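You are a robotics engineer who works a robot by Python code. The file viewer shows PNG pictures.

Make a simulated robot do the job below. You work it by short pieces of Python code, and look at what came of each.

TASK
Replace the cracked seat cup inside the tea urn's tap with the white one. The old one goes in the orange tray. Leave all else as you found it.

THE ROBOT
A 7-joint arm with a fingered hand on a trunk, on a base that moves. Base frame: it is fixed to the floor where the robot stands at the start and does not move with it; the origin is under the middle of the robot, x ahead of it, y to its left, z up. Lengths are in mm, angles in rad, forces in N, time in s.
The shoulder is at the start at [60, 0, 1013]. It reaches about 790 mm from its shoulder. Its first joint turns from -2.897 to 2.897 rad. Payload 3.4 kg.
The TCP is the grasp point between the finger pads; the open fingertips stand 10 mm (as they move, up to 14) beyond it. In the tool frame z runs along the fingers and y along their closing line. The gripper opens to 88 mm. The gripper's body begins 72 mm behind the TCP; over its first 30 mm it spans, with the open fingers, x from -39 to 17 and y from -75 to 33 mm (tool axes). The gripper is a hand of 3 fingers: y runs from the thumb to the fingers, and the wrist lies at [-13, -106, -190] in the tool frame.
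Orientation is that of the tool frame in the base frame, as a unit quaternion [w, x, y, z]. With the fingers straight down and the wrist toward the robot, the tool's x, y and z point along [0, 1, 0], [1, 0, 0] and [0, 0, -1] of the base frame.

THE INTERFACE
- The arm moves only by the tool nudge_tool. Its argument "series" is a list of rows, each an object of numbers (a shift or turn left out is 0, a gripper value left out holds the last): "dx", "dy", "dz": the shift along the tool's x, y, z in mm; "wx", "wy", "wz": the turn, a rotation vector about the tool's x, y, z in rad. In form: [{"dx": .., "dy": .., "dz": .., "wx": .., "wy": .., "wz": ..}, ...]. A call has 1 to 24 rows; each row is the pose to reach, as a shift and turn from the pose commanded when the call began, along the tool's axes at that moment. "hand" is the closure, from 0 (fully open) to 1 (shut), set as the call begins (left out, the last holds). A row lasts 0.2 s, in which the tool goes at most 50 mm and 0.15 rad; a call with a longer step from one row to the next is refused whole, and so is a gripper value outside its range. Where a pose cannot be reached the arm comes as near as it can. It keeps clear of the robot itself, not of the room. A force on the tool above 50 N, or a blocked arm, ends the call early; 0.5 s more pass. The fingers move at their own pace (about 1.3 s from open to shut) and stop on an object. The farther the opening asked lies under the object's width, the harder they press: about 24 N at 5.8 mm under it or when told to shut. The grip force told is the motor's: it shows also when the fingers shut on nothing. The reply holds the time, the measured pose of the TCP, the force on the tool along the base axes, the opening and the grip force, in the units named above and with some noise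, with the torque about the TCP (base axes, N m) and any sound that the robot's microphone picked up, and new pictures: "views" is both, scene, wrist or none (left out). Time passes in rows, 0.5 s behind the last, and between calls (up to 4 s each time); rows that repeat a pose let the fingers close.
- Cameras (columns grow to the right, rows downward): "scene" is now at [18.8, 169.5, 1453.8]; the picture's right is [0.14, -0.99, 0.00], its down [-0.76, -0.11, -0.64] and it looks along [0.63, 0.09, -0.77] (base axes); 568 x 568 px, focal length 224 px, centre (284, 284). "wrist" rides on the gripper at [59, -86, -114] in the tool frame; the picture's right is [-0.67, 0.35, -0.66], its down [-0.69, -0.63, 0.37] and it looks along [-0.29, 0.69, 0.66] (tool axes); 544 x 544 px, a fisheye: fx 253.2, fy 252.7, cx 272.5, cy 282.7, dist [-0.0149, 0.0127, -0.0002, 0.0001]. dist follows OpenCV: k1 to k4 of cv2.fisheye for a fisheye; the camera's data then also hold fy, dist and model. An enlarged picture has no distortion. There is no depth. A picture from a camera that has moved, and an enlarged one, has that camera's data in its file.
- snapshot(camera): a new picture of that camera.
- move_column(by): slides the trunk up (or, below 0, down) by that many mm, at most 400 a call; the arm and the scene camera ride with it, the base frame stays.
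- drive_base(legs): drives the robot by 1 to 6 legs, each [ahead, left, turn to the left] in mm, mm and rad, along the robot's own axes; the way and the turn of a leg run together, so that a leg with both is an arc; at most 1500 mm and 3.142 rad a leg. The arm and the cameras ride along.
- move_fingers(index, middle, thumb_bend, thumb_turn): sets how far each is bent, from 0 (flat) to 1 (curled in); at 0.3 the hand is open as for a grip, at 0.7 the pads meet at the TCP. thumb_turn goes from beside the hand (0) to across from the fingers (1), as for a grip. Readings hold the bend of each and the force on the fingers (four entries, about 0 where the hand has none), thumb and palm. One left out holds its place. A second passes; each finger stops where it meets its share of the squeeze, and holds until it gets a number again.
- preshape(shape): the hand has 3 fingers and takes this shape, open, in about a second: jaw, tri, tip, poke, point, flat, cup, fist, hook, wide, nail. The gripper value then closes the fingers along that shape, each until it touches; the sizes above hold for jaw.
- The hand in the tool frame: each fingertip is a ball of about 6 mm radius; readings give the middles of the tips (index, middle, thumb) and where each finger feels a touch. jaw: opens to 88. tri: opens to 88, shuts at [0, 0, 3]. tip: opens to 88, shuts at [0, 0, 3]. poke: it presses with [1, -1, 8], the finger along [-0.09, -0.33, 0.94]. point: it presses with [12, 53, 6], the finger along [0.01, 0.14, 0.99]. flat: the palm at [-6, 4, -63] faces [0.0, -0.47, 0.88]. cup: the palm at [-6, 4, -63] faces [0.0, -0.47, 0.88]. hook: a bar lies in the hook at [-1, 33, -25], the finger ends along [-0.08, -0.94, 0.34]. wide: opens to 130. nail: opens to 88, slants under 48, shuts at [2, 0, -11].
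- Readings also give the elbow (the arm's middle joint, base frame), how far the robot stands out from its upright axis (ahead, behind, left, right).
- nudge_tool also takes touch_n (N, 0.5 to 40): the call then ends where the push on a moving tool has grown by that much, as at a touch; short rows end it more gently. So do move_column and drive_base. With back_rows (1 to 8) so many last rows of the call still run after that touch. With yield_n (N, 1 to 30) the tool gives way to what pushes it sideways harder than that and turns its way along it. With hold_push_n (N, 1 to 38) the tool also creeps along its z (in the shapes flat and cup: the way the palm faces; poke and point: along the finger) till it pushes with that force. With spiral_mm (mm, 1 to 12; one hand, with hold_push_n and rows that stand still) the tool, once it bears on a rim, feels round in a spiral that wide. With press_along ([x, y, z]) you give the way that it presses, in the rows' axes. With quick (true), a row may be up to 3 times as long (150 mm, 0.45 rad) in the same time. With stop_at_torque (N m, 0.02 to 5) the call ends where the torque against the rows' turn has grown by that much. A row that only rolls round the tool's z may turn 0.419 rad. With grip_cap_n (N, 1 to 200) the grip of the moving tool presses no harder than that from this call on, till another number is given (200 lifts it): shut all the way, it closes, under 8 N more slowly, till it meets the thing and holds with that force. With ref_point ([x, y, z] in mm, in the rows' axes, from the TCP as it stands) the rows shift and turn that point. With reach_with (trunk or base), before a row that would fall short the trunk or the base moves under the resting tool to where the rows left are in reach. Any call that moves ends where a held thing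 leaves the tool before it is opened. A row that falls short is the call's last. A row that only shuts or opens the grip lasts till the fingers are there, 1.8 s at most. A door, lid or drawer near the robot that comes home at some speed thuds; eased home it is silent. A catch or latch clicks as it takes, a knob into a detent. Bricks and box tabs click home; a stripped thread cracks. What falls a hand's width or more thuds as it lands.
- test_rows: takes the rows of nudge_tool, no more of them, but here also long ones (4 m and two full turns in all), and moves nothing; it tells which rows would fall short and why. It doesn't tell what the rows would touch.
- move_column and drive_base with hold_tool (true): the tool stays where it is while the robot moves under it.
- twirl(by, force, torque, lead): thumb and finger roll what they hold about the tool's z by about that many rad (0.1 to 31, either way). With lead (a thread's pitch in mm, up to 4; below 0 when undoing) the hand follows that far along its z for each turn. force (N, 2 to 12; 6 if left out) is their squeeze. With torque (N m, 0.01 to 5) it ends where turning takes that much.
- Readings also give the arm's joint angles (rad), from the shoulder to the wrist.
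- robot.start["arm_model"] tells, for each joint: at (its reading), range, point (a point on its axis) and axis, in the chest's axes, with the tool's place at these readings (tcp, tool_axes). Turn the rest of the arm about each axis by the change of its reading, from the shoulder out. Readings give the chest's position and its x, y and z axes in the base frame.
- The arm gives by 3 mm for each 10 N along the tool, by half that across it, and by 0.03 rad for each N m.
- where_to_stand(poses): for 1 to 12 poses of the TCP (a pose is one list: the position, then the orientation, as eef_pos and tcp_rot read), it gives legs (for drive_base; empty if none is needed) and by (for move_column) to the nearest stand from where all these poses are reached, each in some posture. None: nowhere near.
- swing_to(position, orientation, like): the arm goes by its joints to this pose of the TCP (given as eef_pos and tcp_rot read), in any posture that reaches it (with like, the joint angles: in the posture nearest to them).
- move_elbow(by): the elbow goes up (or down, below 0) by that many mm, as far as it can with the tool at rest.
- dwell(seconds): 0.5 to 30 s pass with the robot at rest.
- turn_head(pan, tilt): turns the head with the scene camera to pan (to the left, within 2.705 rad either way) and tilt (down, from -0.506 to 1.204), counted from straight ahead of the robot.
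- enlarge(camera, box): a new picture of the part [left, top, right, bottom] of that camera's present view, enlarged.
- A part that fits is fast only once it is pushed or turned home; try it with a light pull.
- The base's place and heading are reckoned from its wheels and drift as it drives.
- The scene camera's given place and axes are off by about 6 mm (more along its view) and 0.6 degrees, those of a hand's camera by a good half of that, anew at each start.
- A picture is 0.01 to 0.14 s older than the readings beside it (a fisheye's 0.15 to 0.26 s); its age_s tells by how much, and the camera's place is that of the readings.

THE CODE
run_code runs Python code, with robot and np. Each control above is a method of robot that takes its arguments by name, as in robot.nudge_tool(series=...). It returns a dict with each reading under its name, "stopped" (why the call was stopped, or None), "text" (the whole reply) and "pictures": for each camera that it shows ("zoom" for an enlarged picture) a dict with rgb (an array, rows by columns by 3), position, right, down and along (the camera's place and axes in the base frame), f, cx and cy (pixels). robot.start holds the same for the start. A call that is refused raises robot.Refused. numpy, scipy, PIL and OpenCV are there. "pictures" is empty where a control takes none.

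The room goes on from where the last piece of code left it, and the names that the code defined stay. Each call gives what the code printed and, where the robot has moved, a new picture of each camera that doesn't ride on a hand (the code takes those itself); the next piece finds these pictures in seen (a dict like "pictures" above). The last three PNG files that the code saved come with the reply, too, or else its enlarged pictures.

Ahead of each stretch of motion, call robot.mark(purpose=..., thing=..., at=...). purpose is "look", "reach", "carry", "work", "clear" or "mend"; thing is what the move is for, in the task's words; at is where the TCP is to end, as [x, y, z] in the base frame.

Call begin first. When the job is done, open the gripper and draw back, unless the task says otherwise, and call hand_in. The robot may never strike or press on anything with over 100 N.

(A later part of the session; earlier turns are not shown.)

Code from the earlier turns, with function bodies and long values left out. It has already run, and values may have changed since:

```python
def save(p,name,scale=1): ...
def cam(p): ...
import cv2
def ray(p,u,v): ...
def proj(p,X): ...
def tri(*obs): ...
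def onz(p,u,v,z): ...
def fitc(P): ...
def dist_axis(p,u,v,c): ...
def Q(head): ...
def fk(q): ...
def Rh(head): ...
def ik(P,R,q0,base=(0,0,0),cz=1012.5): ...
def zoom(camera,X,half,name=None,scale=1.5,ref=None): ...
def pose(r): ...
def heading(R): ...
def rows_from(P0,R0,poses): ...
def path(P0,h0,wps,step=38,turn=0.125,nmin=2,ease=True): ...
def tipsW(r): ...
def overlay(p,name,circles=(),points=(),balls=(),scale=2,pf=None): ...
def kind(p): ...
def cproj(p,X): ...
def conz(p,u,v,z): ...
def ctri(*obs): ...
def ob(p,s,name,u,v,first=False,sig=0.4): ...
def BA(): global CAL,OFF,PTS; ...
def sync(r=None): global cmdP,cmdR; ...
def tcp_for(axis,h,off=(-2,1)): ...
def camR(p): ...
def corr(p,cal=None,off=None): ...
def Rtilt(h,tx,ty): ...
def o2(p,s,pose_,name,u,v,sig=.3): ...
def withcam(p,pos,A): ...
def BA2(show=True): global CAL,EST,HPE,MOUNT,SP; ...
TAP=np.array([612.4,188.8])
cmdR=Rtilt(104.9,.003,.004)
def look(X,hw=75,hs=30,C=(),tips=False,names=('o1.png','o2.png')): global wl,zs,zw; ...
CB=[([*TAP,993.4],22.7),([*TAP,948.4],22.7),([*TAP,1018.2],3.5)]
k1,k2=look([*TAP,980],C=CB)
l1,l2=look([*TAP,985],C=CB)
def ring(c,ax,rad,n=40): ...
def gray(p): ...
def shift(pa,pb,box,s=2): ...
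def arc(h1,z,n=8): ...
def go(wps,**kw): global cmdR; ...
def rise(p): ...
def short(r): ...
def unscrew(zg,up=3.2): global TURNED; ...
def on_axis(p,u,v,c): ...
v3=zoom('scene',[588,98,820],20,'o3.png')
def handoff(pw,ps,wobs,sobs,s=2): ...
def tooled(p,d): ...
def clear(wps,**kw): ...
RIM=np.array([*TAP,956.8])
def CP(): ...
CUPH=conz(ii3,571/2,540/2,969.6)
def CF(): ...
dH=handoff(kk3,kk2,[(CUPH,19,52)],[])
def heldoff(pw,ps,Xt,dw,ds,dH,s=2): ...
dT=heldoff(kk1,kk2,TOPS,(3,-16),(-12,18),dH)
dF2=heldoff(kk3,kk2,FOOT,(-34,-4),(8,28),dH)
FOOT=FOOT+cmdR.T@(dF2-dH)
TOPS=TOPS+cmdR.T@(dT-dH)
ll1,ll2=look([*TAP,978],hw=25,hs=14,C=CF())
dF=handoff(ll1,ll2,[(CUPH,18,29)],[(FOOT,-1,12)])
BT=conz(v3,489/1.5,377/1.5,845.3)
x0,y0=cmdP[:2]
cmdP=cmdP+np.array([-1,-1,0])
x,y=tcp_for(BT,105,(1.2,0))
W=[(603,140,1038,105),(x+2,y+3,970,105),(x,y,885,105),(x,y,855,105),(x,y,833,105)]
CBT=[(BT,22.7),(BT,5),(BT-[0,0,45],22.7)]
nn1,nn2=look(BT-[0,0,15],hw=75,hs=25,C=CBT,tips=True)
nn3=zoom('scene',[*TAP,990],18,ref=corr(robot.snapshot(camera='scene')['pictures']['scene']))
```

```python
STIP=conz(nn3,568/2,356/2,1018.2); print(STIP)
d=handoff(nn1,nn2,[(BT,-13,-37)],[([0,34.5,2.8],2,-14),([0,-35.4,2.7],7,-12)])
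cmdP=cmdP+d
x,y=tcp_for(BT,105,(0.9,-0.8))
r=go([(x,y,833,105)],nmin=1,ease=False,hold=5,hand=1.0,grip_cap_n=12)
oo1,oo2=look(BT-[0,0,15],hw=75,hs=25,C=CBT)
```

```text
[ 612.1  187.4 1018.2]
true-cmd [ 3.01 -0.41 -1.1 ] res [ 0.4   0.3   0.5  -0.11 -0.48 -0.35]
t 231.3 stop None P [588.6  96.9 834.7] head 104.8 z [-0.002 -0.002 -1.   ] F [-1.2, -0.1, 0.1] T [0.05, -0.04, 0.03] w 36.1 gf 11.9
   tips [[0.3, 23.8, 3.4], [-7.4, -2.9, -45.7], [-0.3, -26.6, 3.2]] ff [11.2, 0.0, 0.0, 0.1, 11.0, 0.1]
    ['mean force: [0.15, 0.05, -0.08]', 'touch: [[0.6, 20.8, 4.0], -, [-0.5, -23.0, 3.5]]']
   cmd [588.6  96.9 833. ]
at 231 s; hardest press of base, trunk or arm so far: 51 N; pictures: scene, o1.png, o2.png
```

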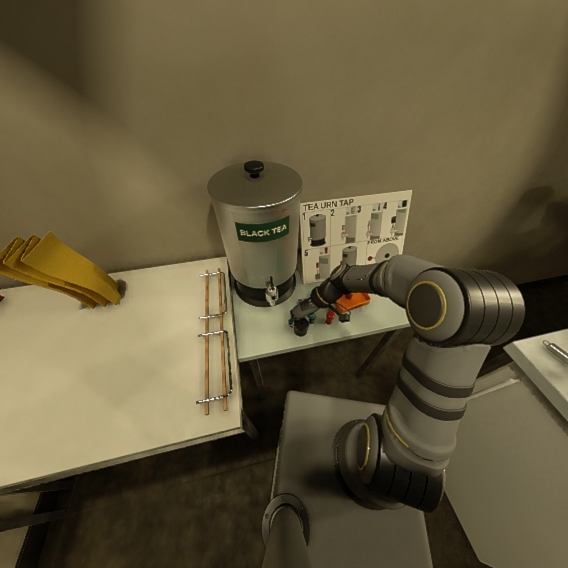

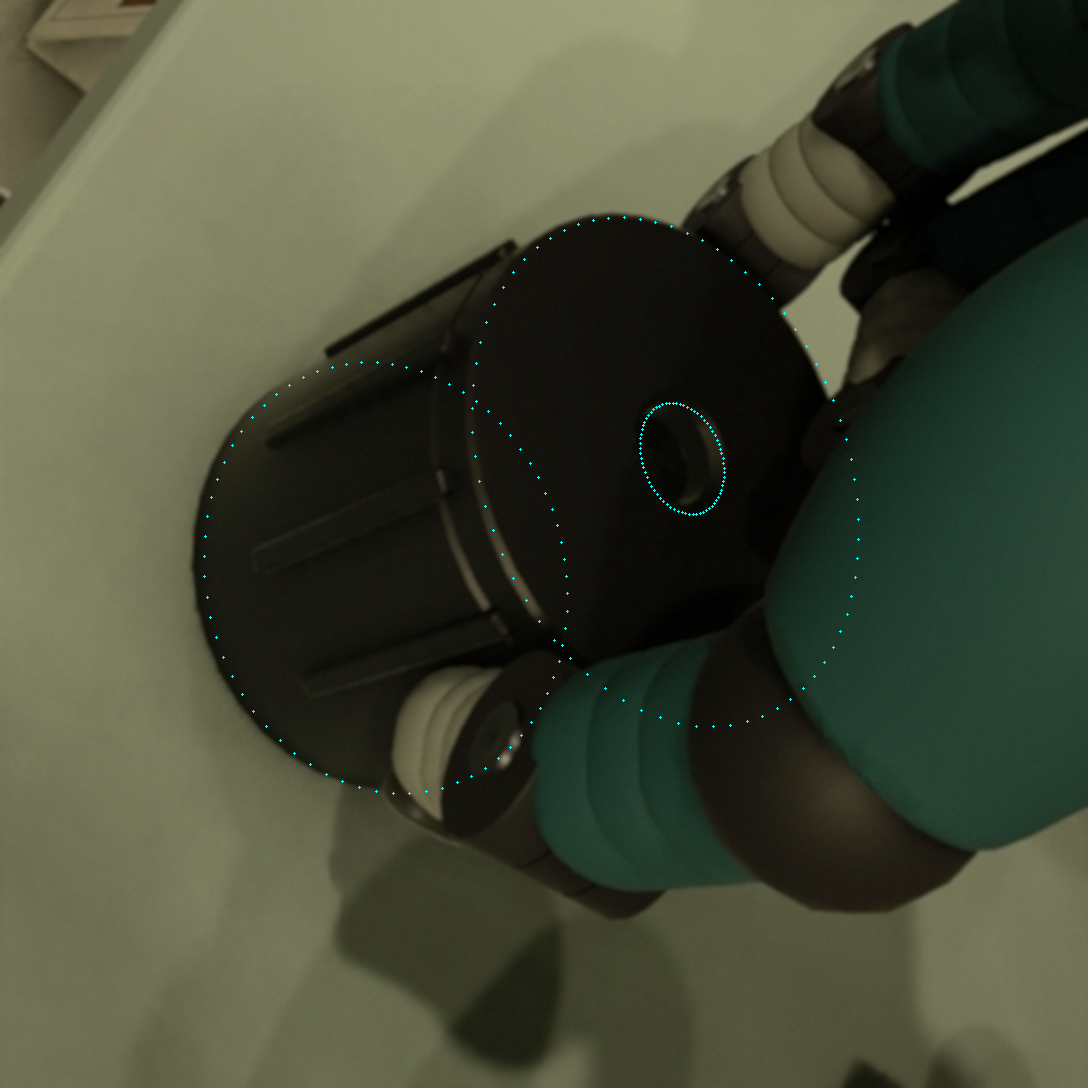

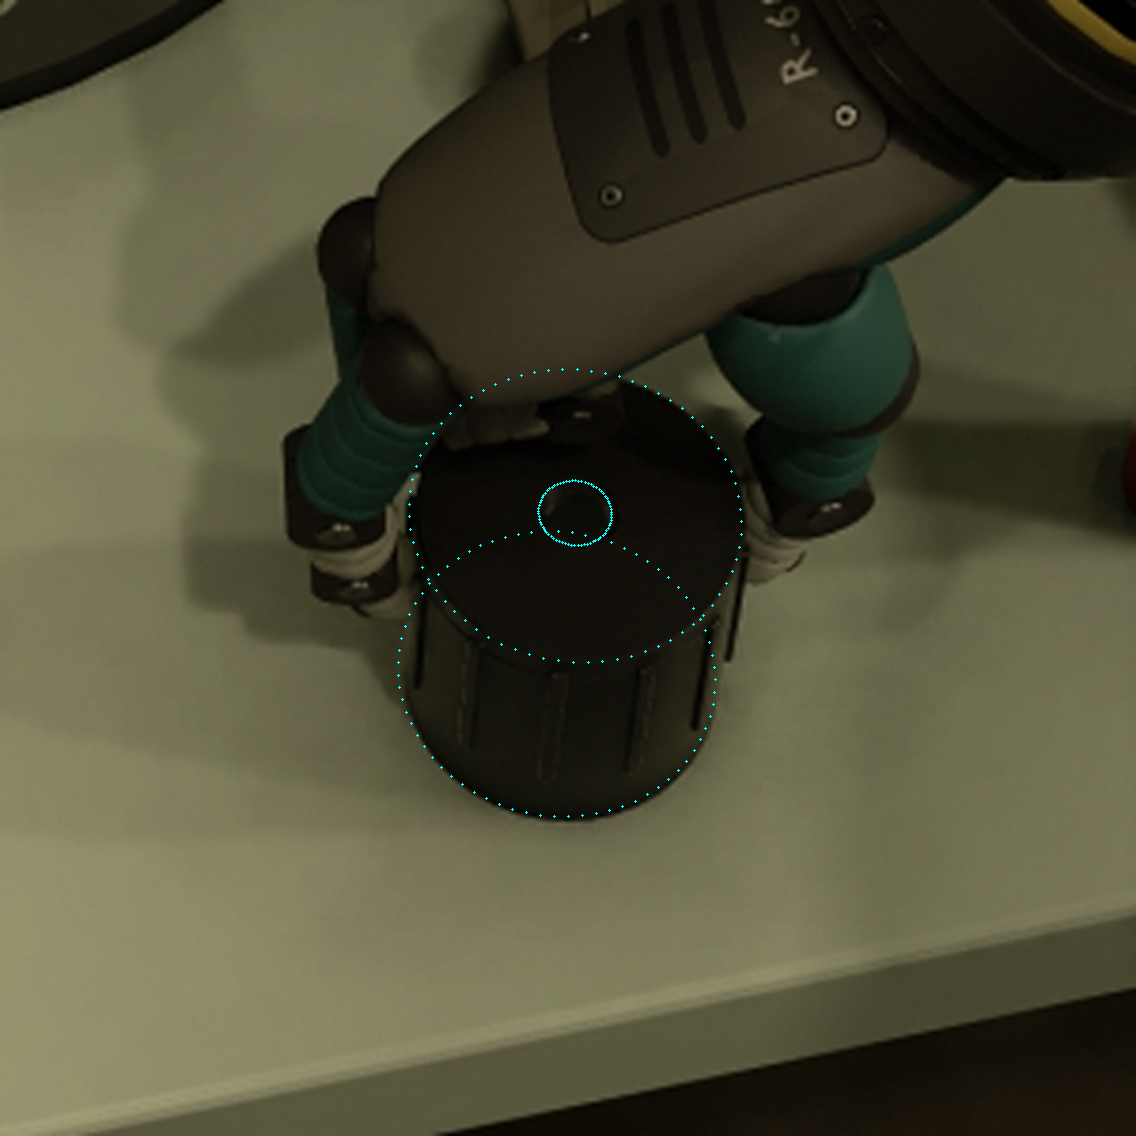

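```python
BTOP=np.array([0.9,-1.3,-12.3]); BBOT=np.array([0.9,-1.3,32.7])
x0,y0=cmdP[:2]; AIM=(STIP[:2]*0.75+TAP*0.25); x,y=tcp_for(AIM,105,BTOP[:2])
W=[(x0,y0,900,105),(x0+2,y0+3,990,105),(602,135,1066,105),(x,y,1070,105),(x,y,1045,105),(x,y,1018,105)]
clear(W,step=32)
robot.mark(purpose='carry',thing="tap's black bonnet",at=[x,y,990])
r=go(W,step=32)
def CBN(): return [(cmdP+cmdR@BTOP,22.7),(cmdP+cmdR@BTOP,4.8),(cmdP+cmdR@BBOT,22.7),(RIM,16.8),(RIM-[0,0,22.5],16.8),([*TAP,897],7.2)]
pp1,pp2=look([*TAP,990],hw=70,hs=28,C=CBN())
```

```text
rows 13 urn clearance {'flange': 20.5, 'body': 14.4, 'knuckle': 40.1}
t 234.6 stop None P [ 609.9  188.5 1018.1] head 104.8 z [-0.002 -0.002 -1.   ] F [-0.1, -0.3, -0.6] T [-0.02, 0.0, -0.02] w 35.5 gf 11.7
   tips [[0.3, 23.8, 3.4], [-6.2, -1.4, -50.1], [-0.3, -26.6, 3.2]] ff [11.2, 0.1, 0.0, 0.0, 11.3, 0.0]
    ['touch: [[0.2, 20.7, 3.8], -, [0.3, -23.7, 3.3]]']
   cmd [ 612.7  189.2 1018. ]
at 235 s; hardest press of base, trunk or arm so far: 51 N; pictures: scene, o1.png, o2.png
```

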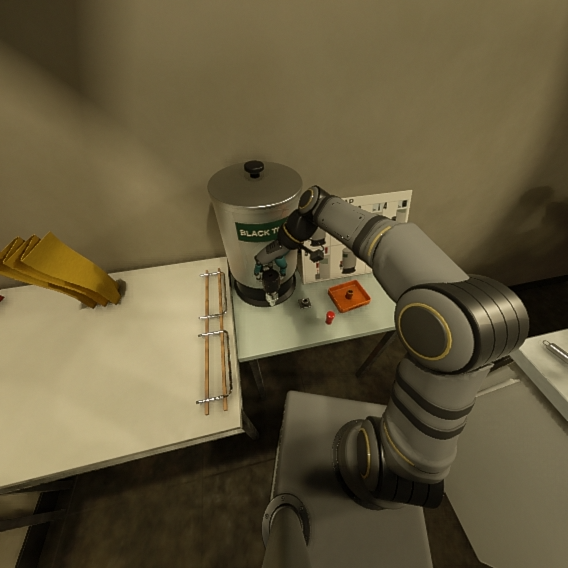

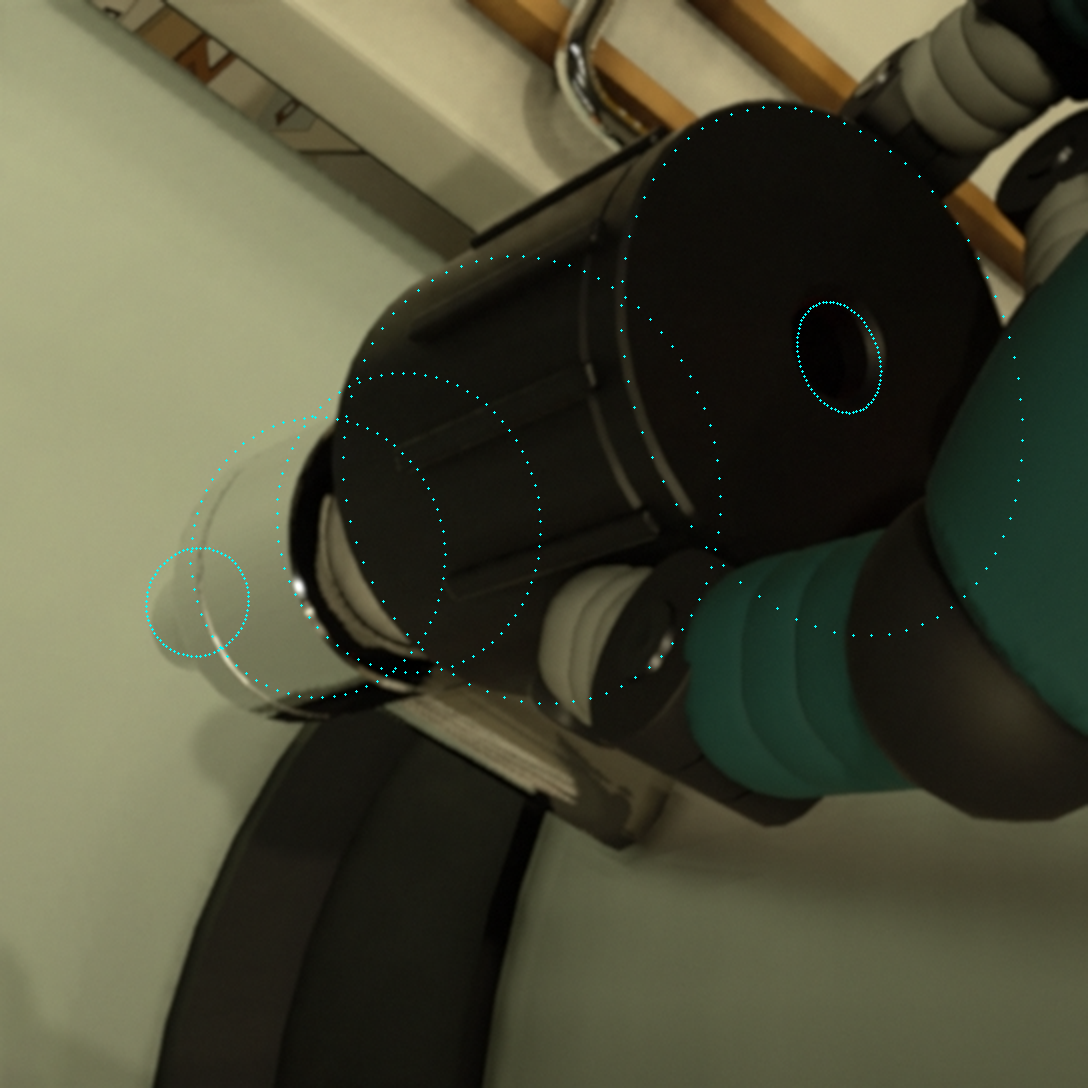

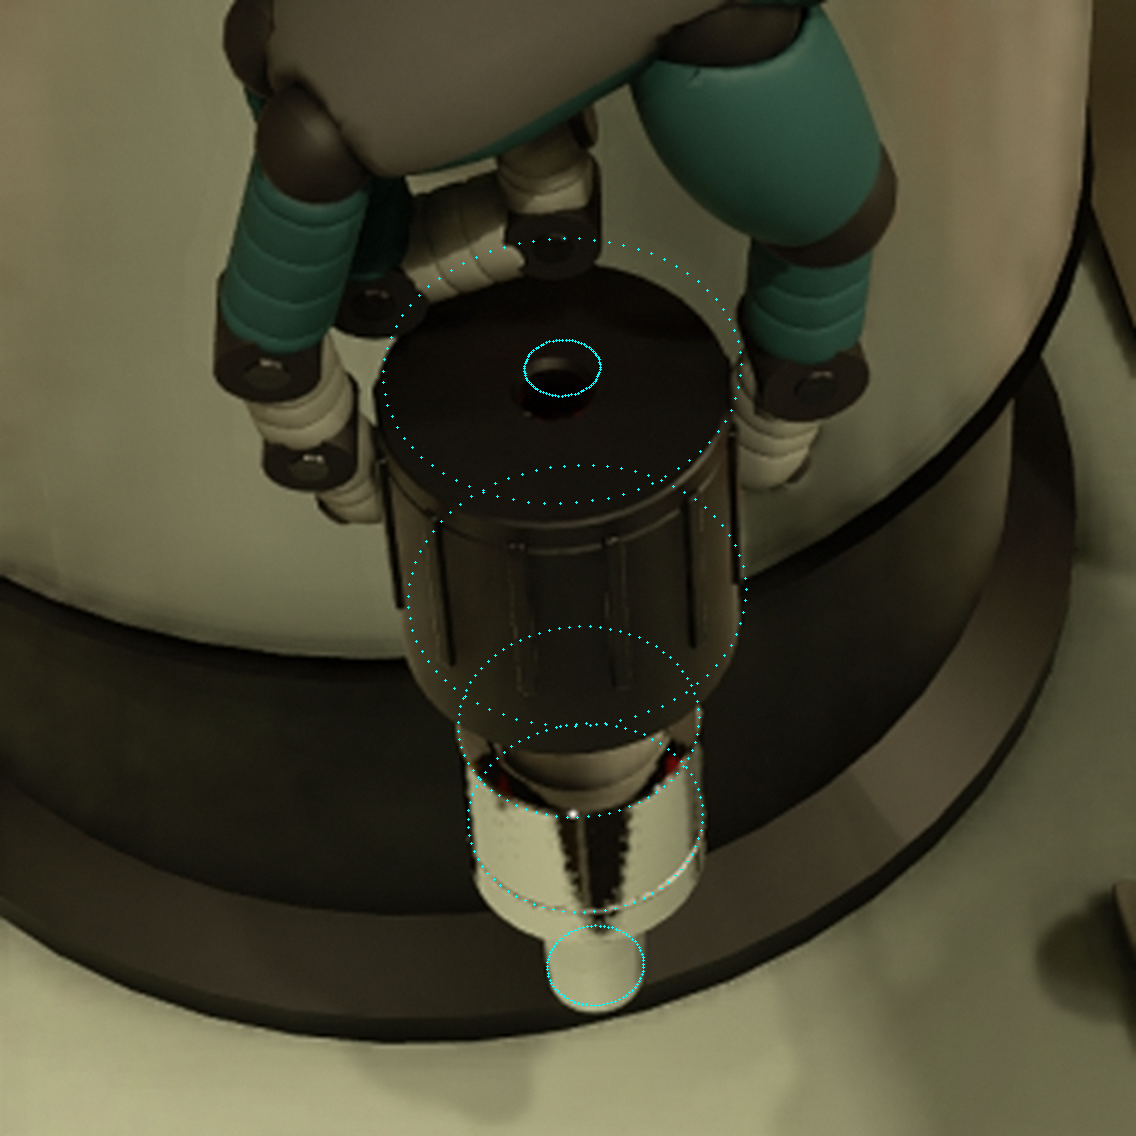

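```python
d=handoff(pp1,pp2,[(RIM,9,23),(RIM-[0,0,22.5],8,23)],[(BTOP,-9,20)])
cmdP=cmdP+d
x,y=tcp_for(AIM,105,BTOP[:2])
r=go([(x,y,1014.5,105),(x,y,998,105)],step=2.6,ease=False,touch_n=2.0)
qq1,qq2=look([*TAP,980],hw=70,hs=25,C=CBN())
```

```text
true-cmd [-2.7   0.98 -0.56] res [ 0.17  0.05  0.17 -0.15 -0.3  -0.29]
t 236.6 stop None P [612.9 188.3 999.9] head 104.8 z [-0.002 -0.002 -1.   ] F [-0.6, -0.2, -0.7] T [-0.01, -0.01, -0.01] w 35.5 gf 11.9
   tips [[0.3, 23.8, 3.4], [-6.2, -1.4, -50.1], [-0.3, -26.6, 3.2]] ff [11.3, 0.1, 0.0, 0.1, 11.2, 0.0]
    ['touch: [[-0.9, 21.3, 4.1], -, [-0.1, -23.3, 3.1]]']
   cmd [612.7 189.2 998. ]
at 237 s; hardest press of base, trunk or arm so far: 51 N; pictures: scene, o1.png, o2.png
```

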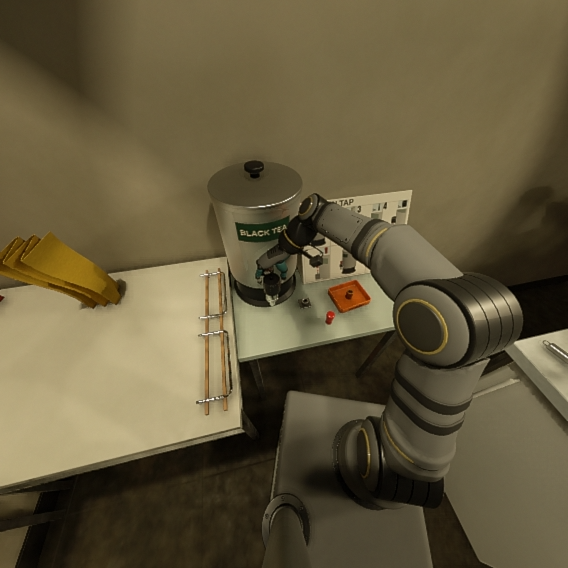

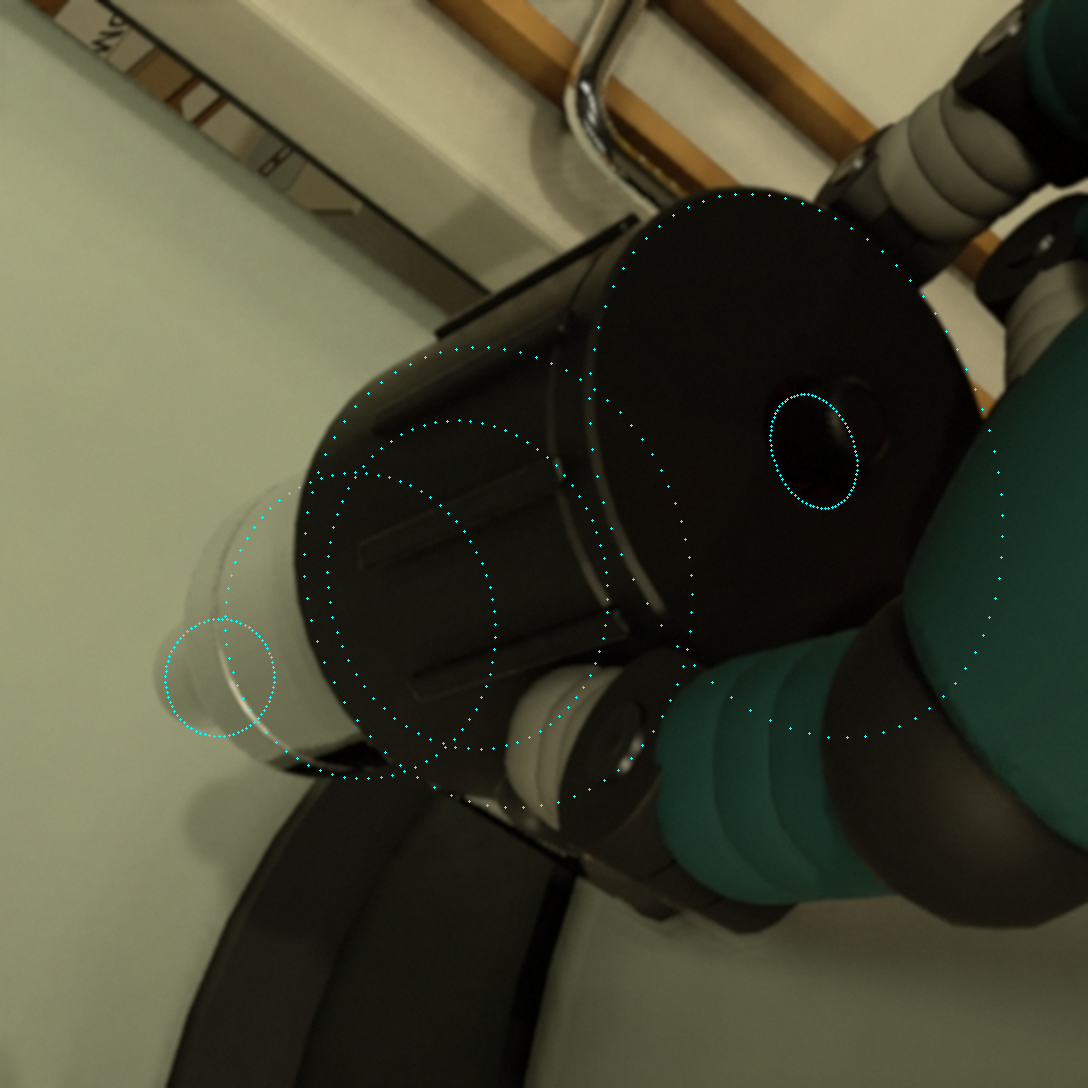

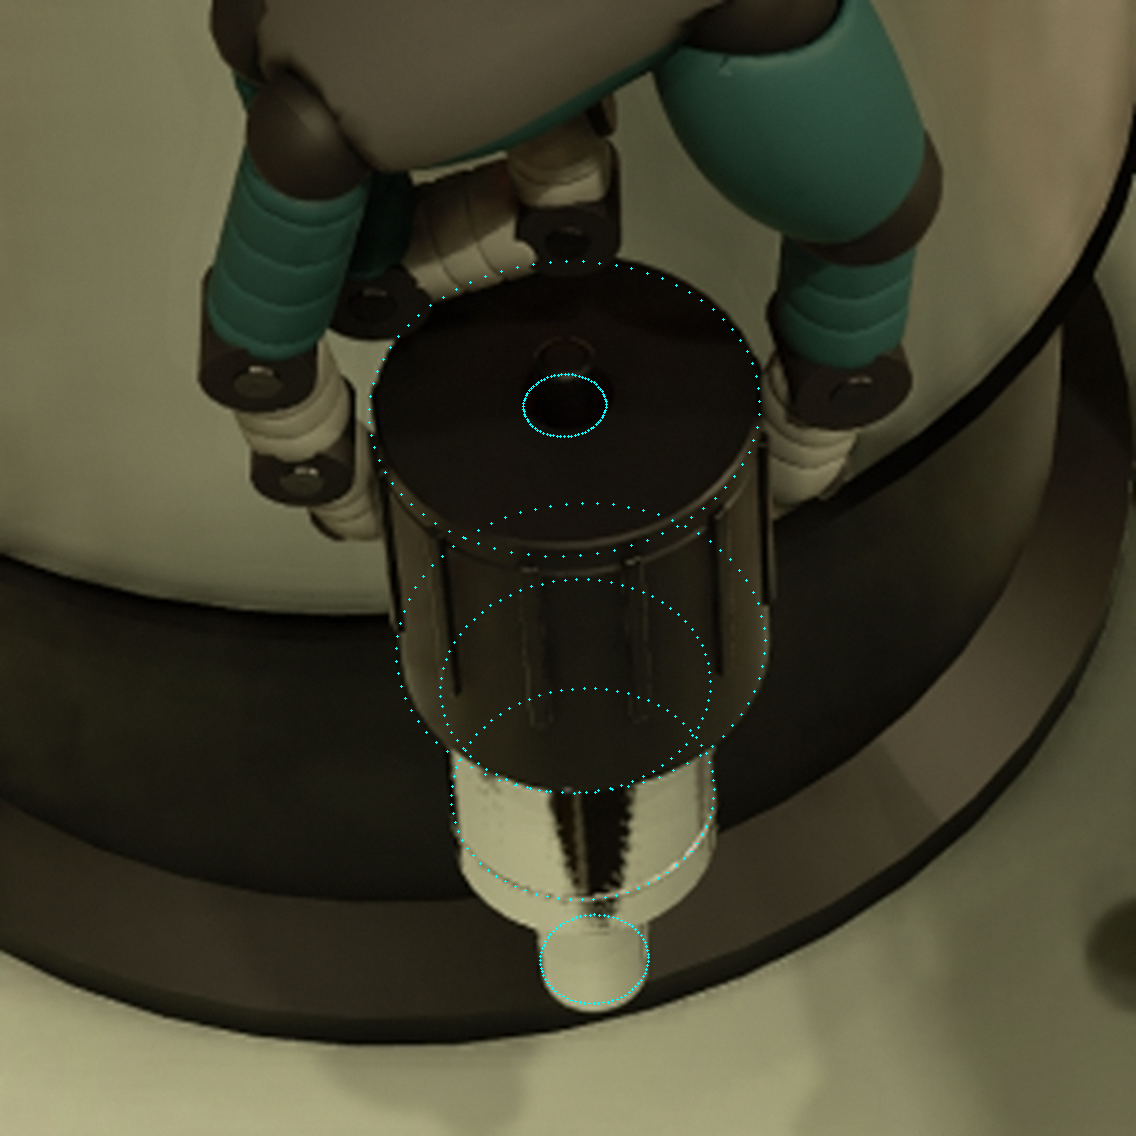

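```python
d=handoff(qq1,qq2,[(RIM-[0,0,22.5],-10,0)],[(BTOP,2,-5)])
cmdP=cmdP+d
OFFB=tuple(BTOP[:2]+[0.2,-0.1])
x,y=tcp_for(TAP,112,OFFB)
r=go([(*tcp_for(TAP,109,OFFB),996,109),(x,y,993.5,112),(x,y,984,112)],step=2.0,turn=0.06,ease=False,touch_n=2.5)
rr1,rr2=look([*TAP,985],C=CB); rise(rr2)
```

```text
true-cmd [0.4  0.12 0.88] res [ 0.39 -0.08 -0.31 -0.31]
t 238.4 stop stopped in row 6: the force on the tool changed by as much as was asked; the commanded pose now lies on the row's line, as far along as the tool got P [614.1 189.7 991.5] head 111.9 z [-0.001 -0.004 -1.   ] F [0.8, 0.4, -0.9] T [-0.01, 0.03, 0.05] w 35.6 gf 12.5
   tips [[0.3, 23.8, 3.4], [-6.2, -1.4, -50.1], [-0.1, -26.0, 3.2]] ff [11.7, 0.0, 0.0, 0.0, 11.2, 0.1]
    ['touch: [[0.9, 21.3, 3.5], -, [0.2, -22.9, 3.3]]', "stopped in row 6: the force on the tool changed by as much as was asked; the commanded pose now lies on the row's line, as far along as the tool got"]
   cmd [612.9 190.5 991.5]
spout [ 0.15 -0.29  0.99] top edge [ -0.37 -20.73   0.99] ribs [-19.62 -17.25   0.53] rise mm ~ 7.43
at 238 s; hardest press of base, trunk or arm so far: 51 N; pictures: scene, o1.png, o2.png
```

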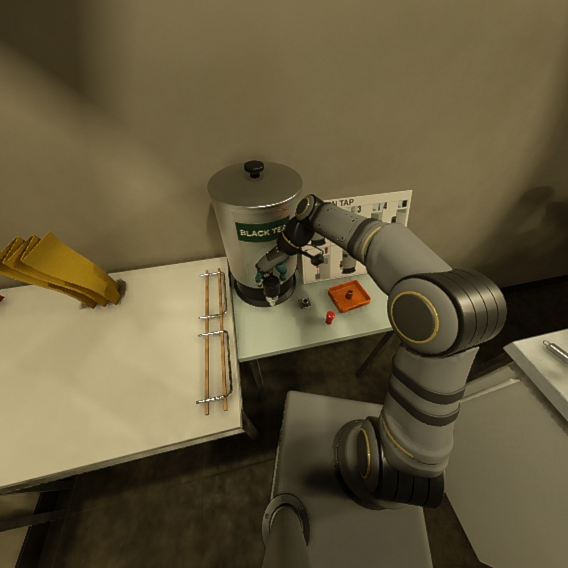

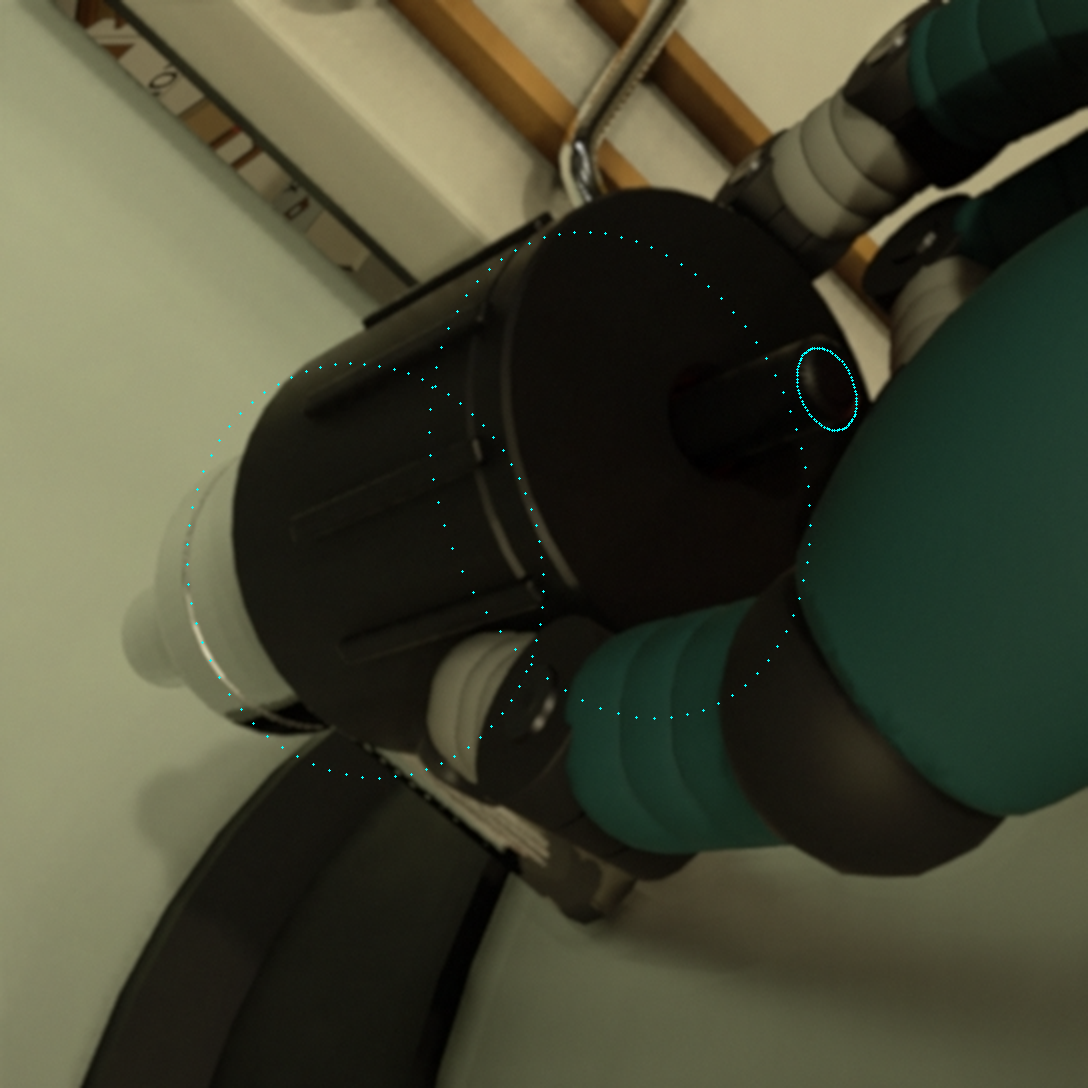

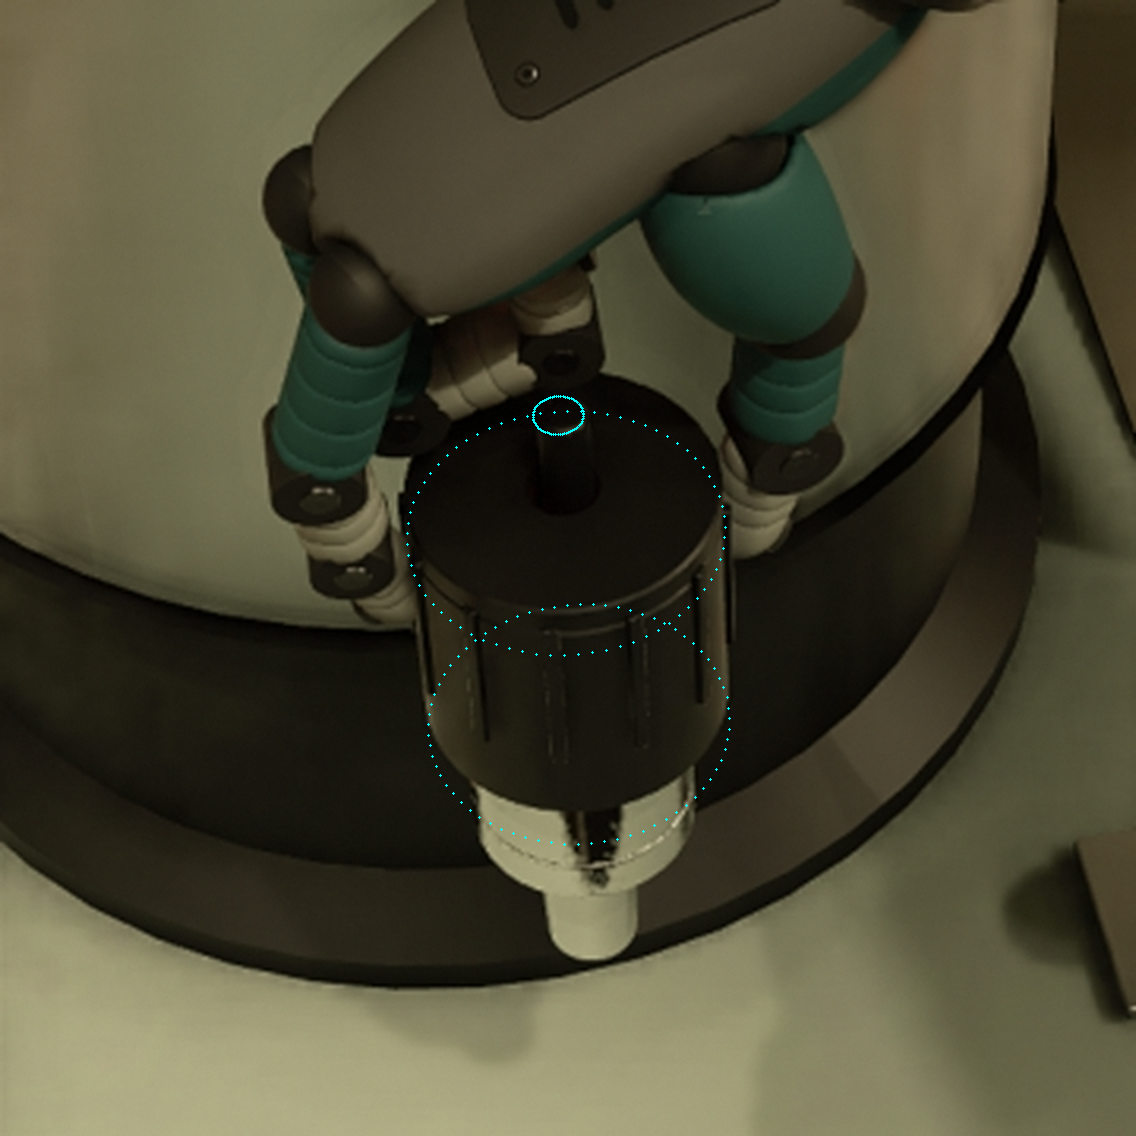

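```python
def rise(p):
    a=shift(l2,p,(530,900,660,980)); b=shift(l2,p,(500,812,570,848)); c=shift(l2,p,(640,400,700,470))
    def edge(q):
        g=cv2.GaussianBlur(gray(q),(0,0),0.8); ys=[]
        for u in range(262,280):
            col=g[385:440,u]; dd=np.diff(col); i=int(np.argmax(dd)); ys.append(385+i+0.5*(dd[i-1]-dd[i+1])/(dd[i-1]-2*dd[i]+dd[i+1]))
        return np.median(ys)
    h=-(edge(p)-edge(l2)-a[1])/1.93
    print('spout',a,'top edge',c,'bottom edge rise mm ~',round(float(h),2)); return h
rise(rr2)
z=cmdP[2]
robot.mark(purpose='work',thing="tap's black bonnet",at=[*tcp_for(TAP,-8,OFFB),z-3])
W=arc(-8,z-3); W[0]=(*W[0][:2],z-1.5,W[0][3]); W=[(w[0],w[1],min(w[2],z-1.5-0.2*i),w[3]) for i,w in enumerate(W)]
r=go(W,turn=0.12,stop_at_torque=0.25,hold=2)
```

```text
spout [ 0.15 -0.29  0.99] top edge [ -0.37 -20.73   0.99] bottom edge rise mm ~ 9.02
t 243.0 stop None P [612.8 186.7 989.6] head -8.0 z [-0.    -0.003 -1.   ] F [0.5, 2.2, 1.2] T [0.0, -0.03, 0.05] w 36.0 gf 11.6
   tips [[-0.5, 24.5, 2.0], [-6.2, -1.4, -50.1], [-0.1, -26.0, 3.2]] ff [11.9, 0.1, 0.0, 0.0, 11.6, 0.0]
    ['mean force: [0.54, 2.24, 1.42]', 'touch: [[0.0, 20.8, 3.0], -, [-0.5, -22.4, 2.8]]']
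   cmd [613.6 187.5 988.5]
at 243 s; hardest press of base, trunk or arm so far: 51 N; pictures: scene
```

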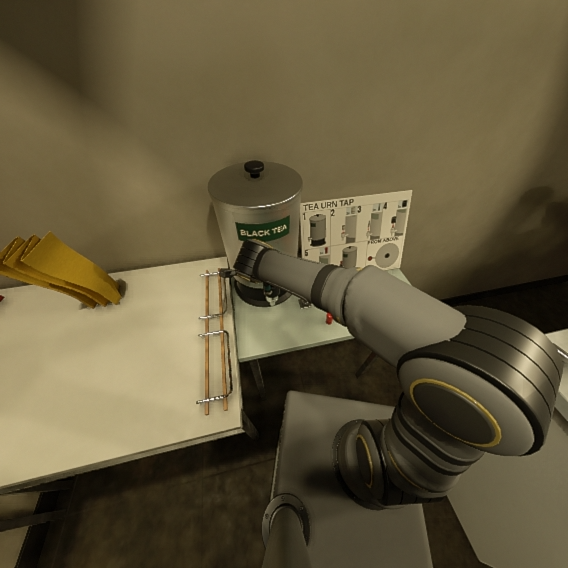

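```python
def rise(p):
    a=shift(l2,p,(530,900,660,980))
    def edge(q):
        g=cv2.GaussianBlur(gray(q),(0,0),0.8); ys=[]
        for u in list(range(270,280))+list(range(314,322)):
            col=g[385:430,u]; dd=np.diff(col); i=int(np.argmax(dd[1:-1]))+1; ys.append(385+i+0.5*(dd[i-1]-dd[i+1])/(dd[i-1]-2*dd[i]+dd[i+1]))
        return np.array(ys)
    h=-(np.median(edge(p)-edge(l2))-a[1])/1.93
    print('spout',a,'bottom edge rise mm ~',round(float(h),2)); return h
rise(rr2); rise(k2)
ss1,ss2=look([*TAP,985],C=CB); rise(ss2)
```

```text
spout [ 0.15 -0.29  0.99] bottom edge rise mm ~ 9.34
spout [ -0.82 -11.09   1.  ] bottom edge rise mm ~ 0.06
spout [-0.55  0.2   0.99] bottom edge rise mm ~ 8.3
at 243 s; hardest press of base, trunk or arm so far: 51 N; pictures: o1.png, o2.png
```

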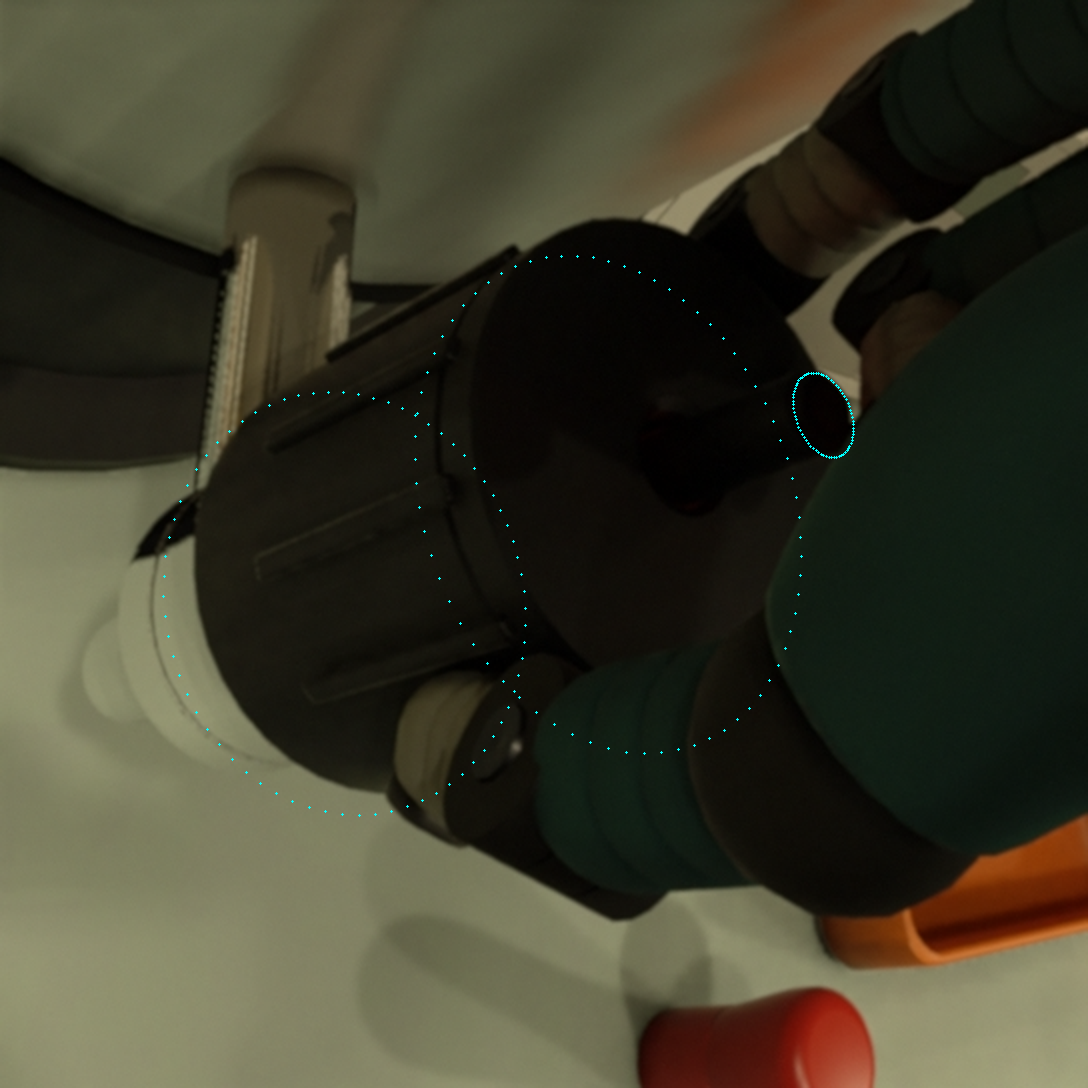

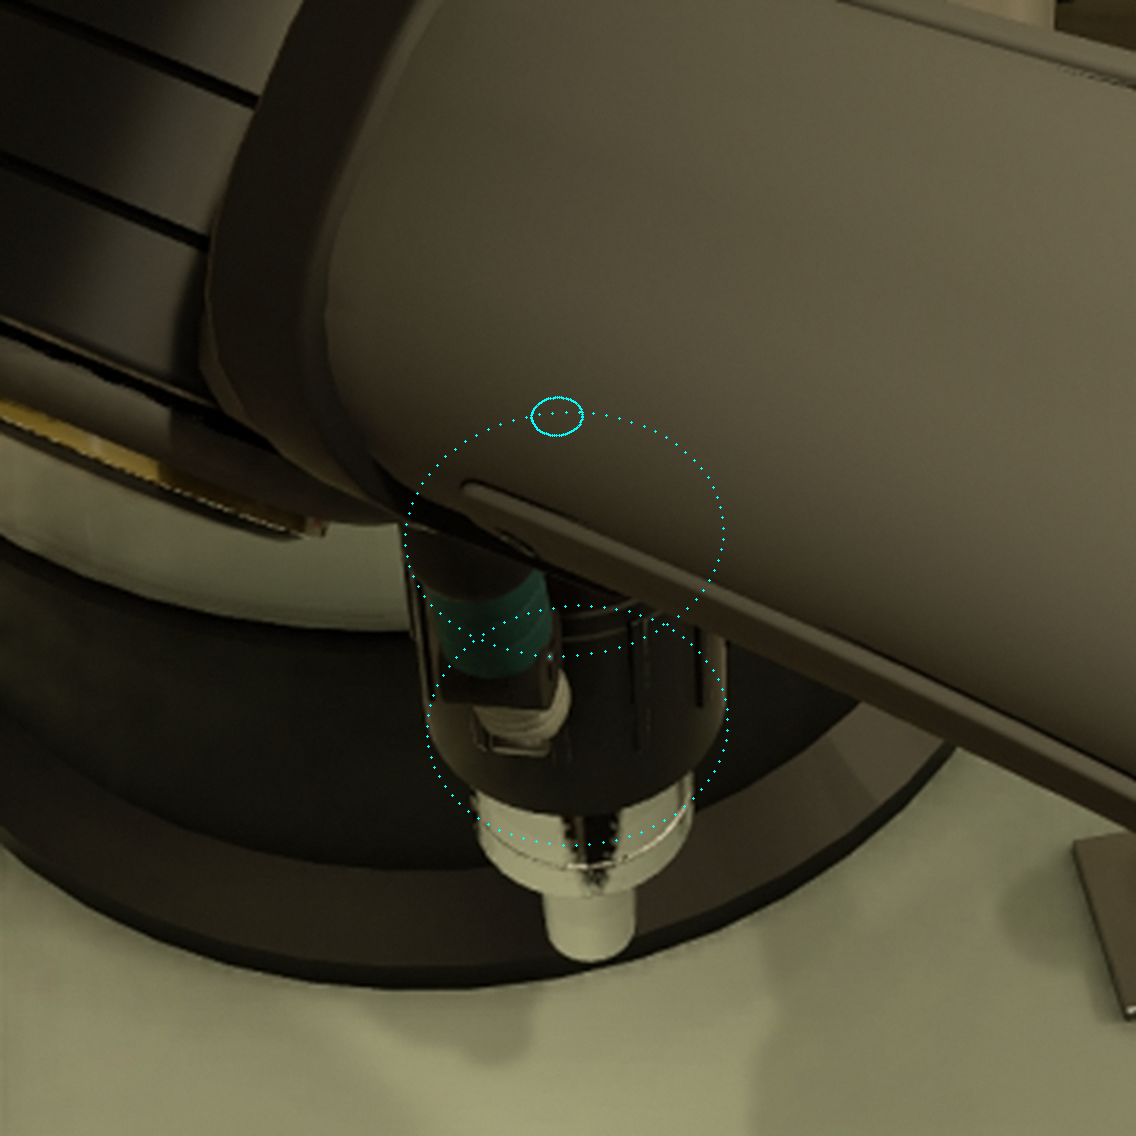

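```python
OFFB=(1.8,-0.5); hcur=8.3
def screw(h,cap=12,tq=0.25,h1=-8,turn=0.135,h0=112):
    zg=981.5+h
    robot.mark(purpose='work',thing="tap's black bonnet",at=[*tcp_for(TAP,h1,OFFB),zg-1.5])
    r=go(arc(h0,zg),pre=2,turn=0.135,hand=0.38)
    if r['stopped']: return r
    return go(arc(h1,zg-1.5*(h0-h1)/120),pre=3,turn=turn,hand=1.0,grip_cap_n=cap,stop_at_torque=tq,hold=2)
for i in range(4):
    r=screw(hcur)
    ss1,ss2=look([*TAP,985],C=CB); hcur=rise(ss2)
    if r['stopped'] or 'heard' in r['text'] or abs(r['wrist_torque'][2])>0.15: break
```

```text
t 248.4 stop None P [611.7 187.4 989.6] head 112.3 z [-0.003 -0.007 -1.   ] F [-0.1, -0.3, 0.7] T [-0.02, -0.03, -0.03] w 58.5 gf 0.0
   tips [[-0.3, 33.7, 4.5], [-6.7, -3.1, -40.0], [-0.4, -33.8, 2.6]] ff [0.0, 0.1, 0.0, 0.1, 0.0, 0.0]
   cmd [613.9 189.9 989.8]
t 254.4 stop None P [611.7 186.3 989.9] head -8.0 z [ 0.001 -0.004 -1.   ] F [0.6, 1.1, 0.0] T [0.0, 0.01, 0.02] w 37.6 gf 11.7
   tips [[-0.8, 23.5, 3.0], [-7.1, -1.6, -49.2], [1.4, -25.8, 1.1]] ff [11.7, 0.0, 0.0, 0.1, 11.3, 0.1]
    ['mean force: [0.52, 0.93, 0.11]', 'touch: [[1.5, 20.8, 3.0], -, [0.8, -22.3, 2.1]]']
   cmd [612.6 186.9 988.3]
spout [ 0.12 -0.61  0.99] bottom edge rise mm ~ 7.29
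t 259.8 stop None P [613.8 187.6 989.3] head 111.9 z [ 0.005 -0.003 -1.   ] F [0.2, -0.5, -0.7] T [0.0, 0.02, 0.04] w 55.0 gf 0.1
   tips [[0.2, 32.6, 3.4], [-6.9, -2.7, -38.3], [-0.3, -33.7, 3.6]] ff [0.1, 0.0, 0.0, 0.0, 0.1, 0.1]
   cmd [613.9 189.9 988.8]
t 265.1 stop None P [611.7 185.9 987.8] head -7.9 z [ 0.  0. -1.] F [-0.2, 3.4, 0.3] T [0.01, 0.01, 0.04] w 37.3 gf 12.7
   tips [[0.9, 24.2, 2.9], [-7.1, -2.8, -48.6], [0.8, -26.0, 2.9]] ff [11.2, 0.0, 0.1, 0.0, 12.4, 0.1]
    ['mean force: [-1.1, 3.08, 0.72]', 'touch: [[0.2, 20.4, 2.6], -, [1.2, -22.1, 3.2]]']
   cmd [612.6 186.9 987.3]
spout [-0.09 -0.18  0.99] bottom edge rise mm ~ 6.28
t 270.8 stop None P [613.6 188.3 987.4] head 112.0 z [ 0.002 -0.002 -1.   ] F [-0.3, -0.2, 0.8] T [-0.01, -0.01, 0.02] w 56.1 gf 0.0
   tips [[-0.1, 33.1, 2.9], [-7.2, -2.8, -39.0], [1.0, -34.9, 2.4]] ff [0.1, 0.0, 0.1, 0.0, 0.0, 0.0]
   cmd [613.9 189.9 987.8]
t 276.4 stop None P [610.8 185.2 986.1] head -7.9 z [ 0.003 -0.003 -1.   ] F [-0.9, 3.6, -0.4] T [-0.01, -0.01, 0.03] w 37.5 gf 11.9
   tips [[1.3, 25.3, 3.1], [-7.9, -2.0, -49.3], [2.0, -25.4, 2.8]] ff [10.8, 0.0, 0.1, 0.0, 11.9, 0.1]
    ['mean force: [-1.26, 2.54, 1.25]', 'touch: [[0.0, 22.0, 3.0], -, [2.3, -21.8, 3.2]]']
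   cmd [612.6 186.9 986.3]
spout [0.14 0.37 0.99] bottom edge rise mm ~ 5.27
t 281.7 stop None P [613.2 187.3 987. ] head 111.8 z [ 0.  0. -1.] F [-0.3, 0.0, -0.3] T [0.03, -0.01, -0.02] w 57.4 gf 0.1
   tips [[0.3, 33.7, 4.1], [-7.7, -3.1, -40.3], [0.1, -34.0, 3.0]] ff [0.1, 0.1, 0.0, 0.0, 0.1, 0.0]
   cmd [613.9 189.9 986.8]
t 287.8 stop None P [609.4 185.4 986.4] head -8.1 z [ 0.004 -0.005 -1.   ] F [-2.3, 3.5, 0.4] T [-0.02, 0.03, 0.06] w 38.2 gf 11.9
   tips [[1.1, 25.6, 2.8], [-6.2, -2.1, -49.3], [1.0, -24.1, 1.7]] ff [9.7, 0.0, 0.1, 0.1, 12.3, 0.0]
    ['mean force: [-2.65, 2.84, 0.77]', 'touch: [[1.0, 22.8, 2.7], -, [1.2, -21.1, 1.7]]']
   cmd [612.6 186.9 985.3]
spout [0.04 0.   0.99] bottom edge rise mm ~ 4.34
at 288 s; hardest press of base, trunk or arm so far: 51 N; pictures: scene, o1.png, o2.png
```

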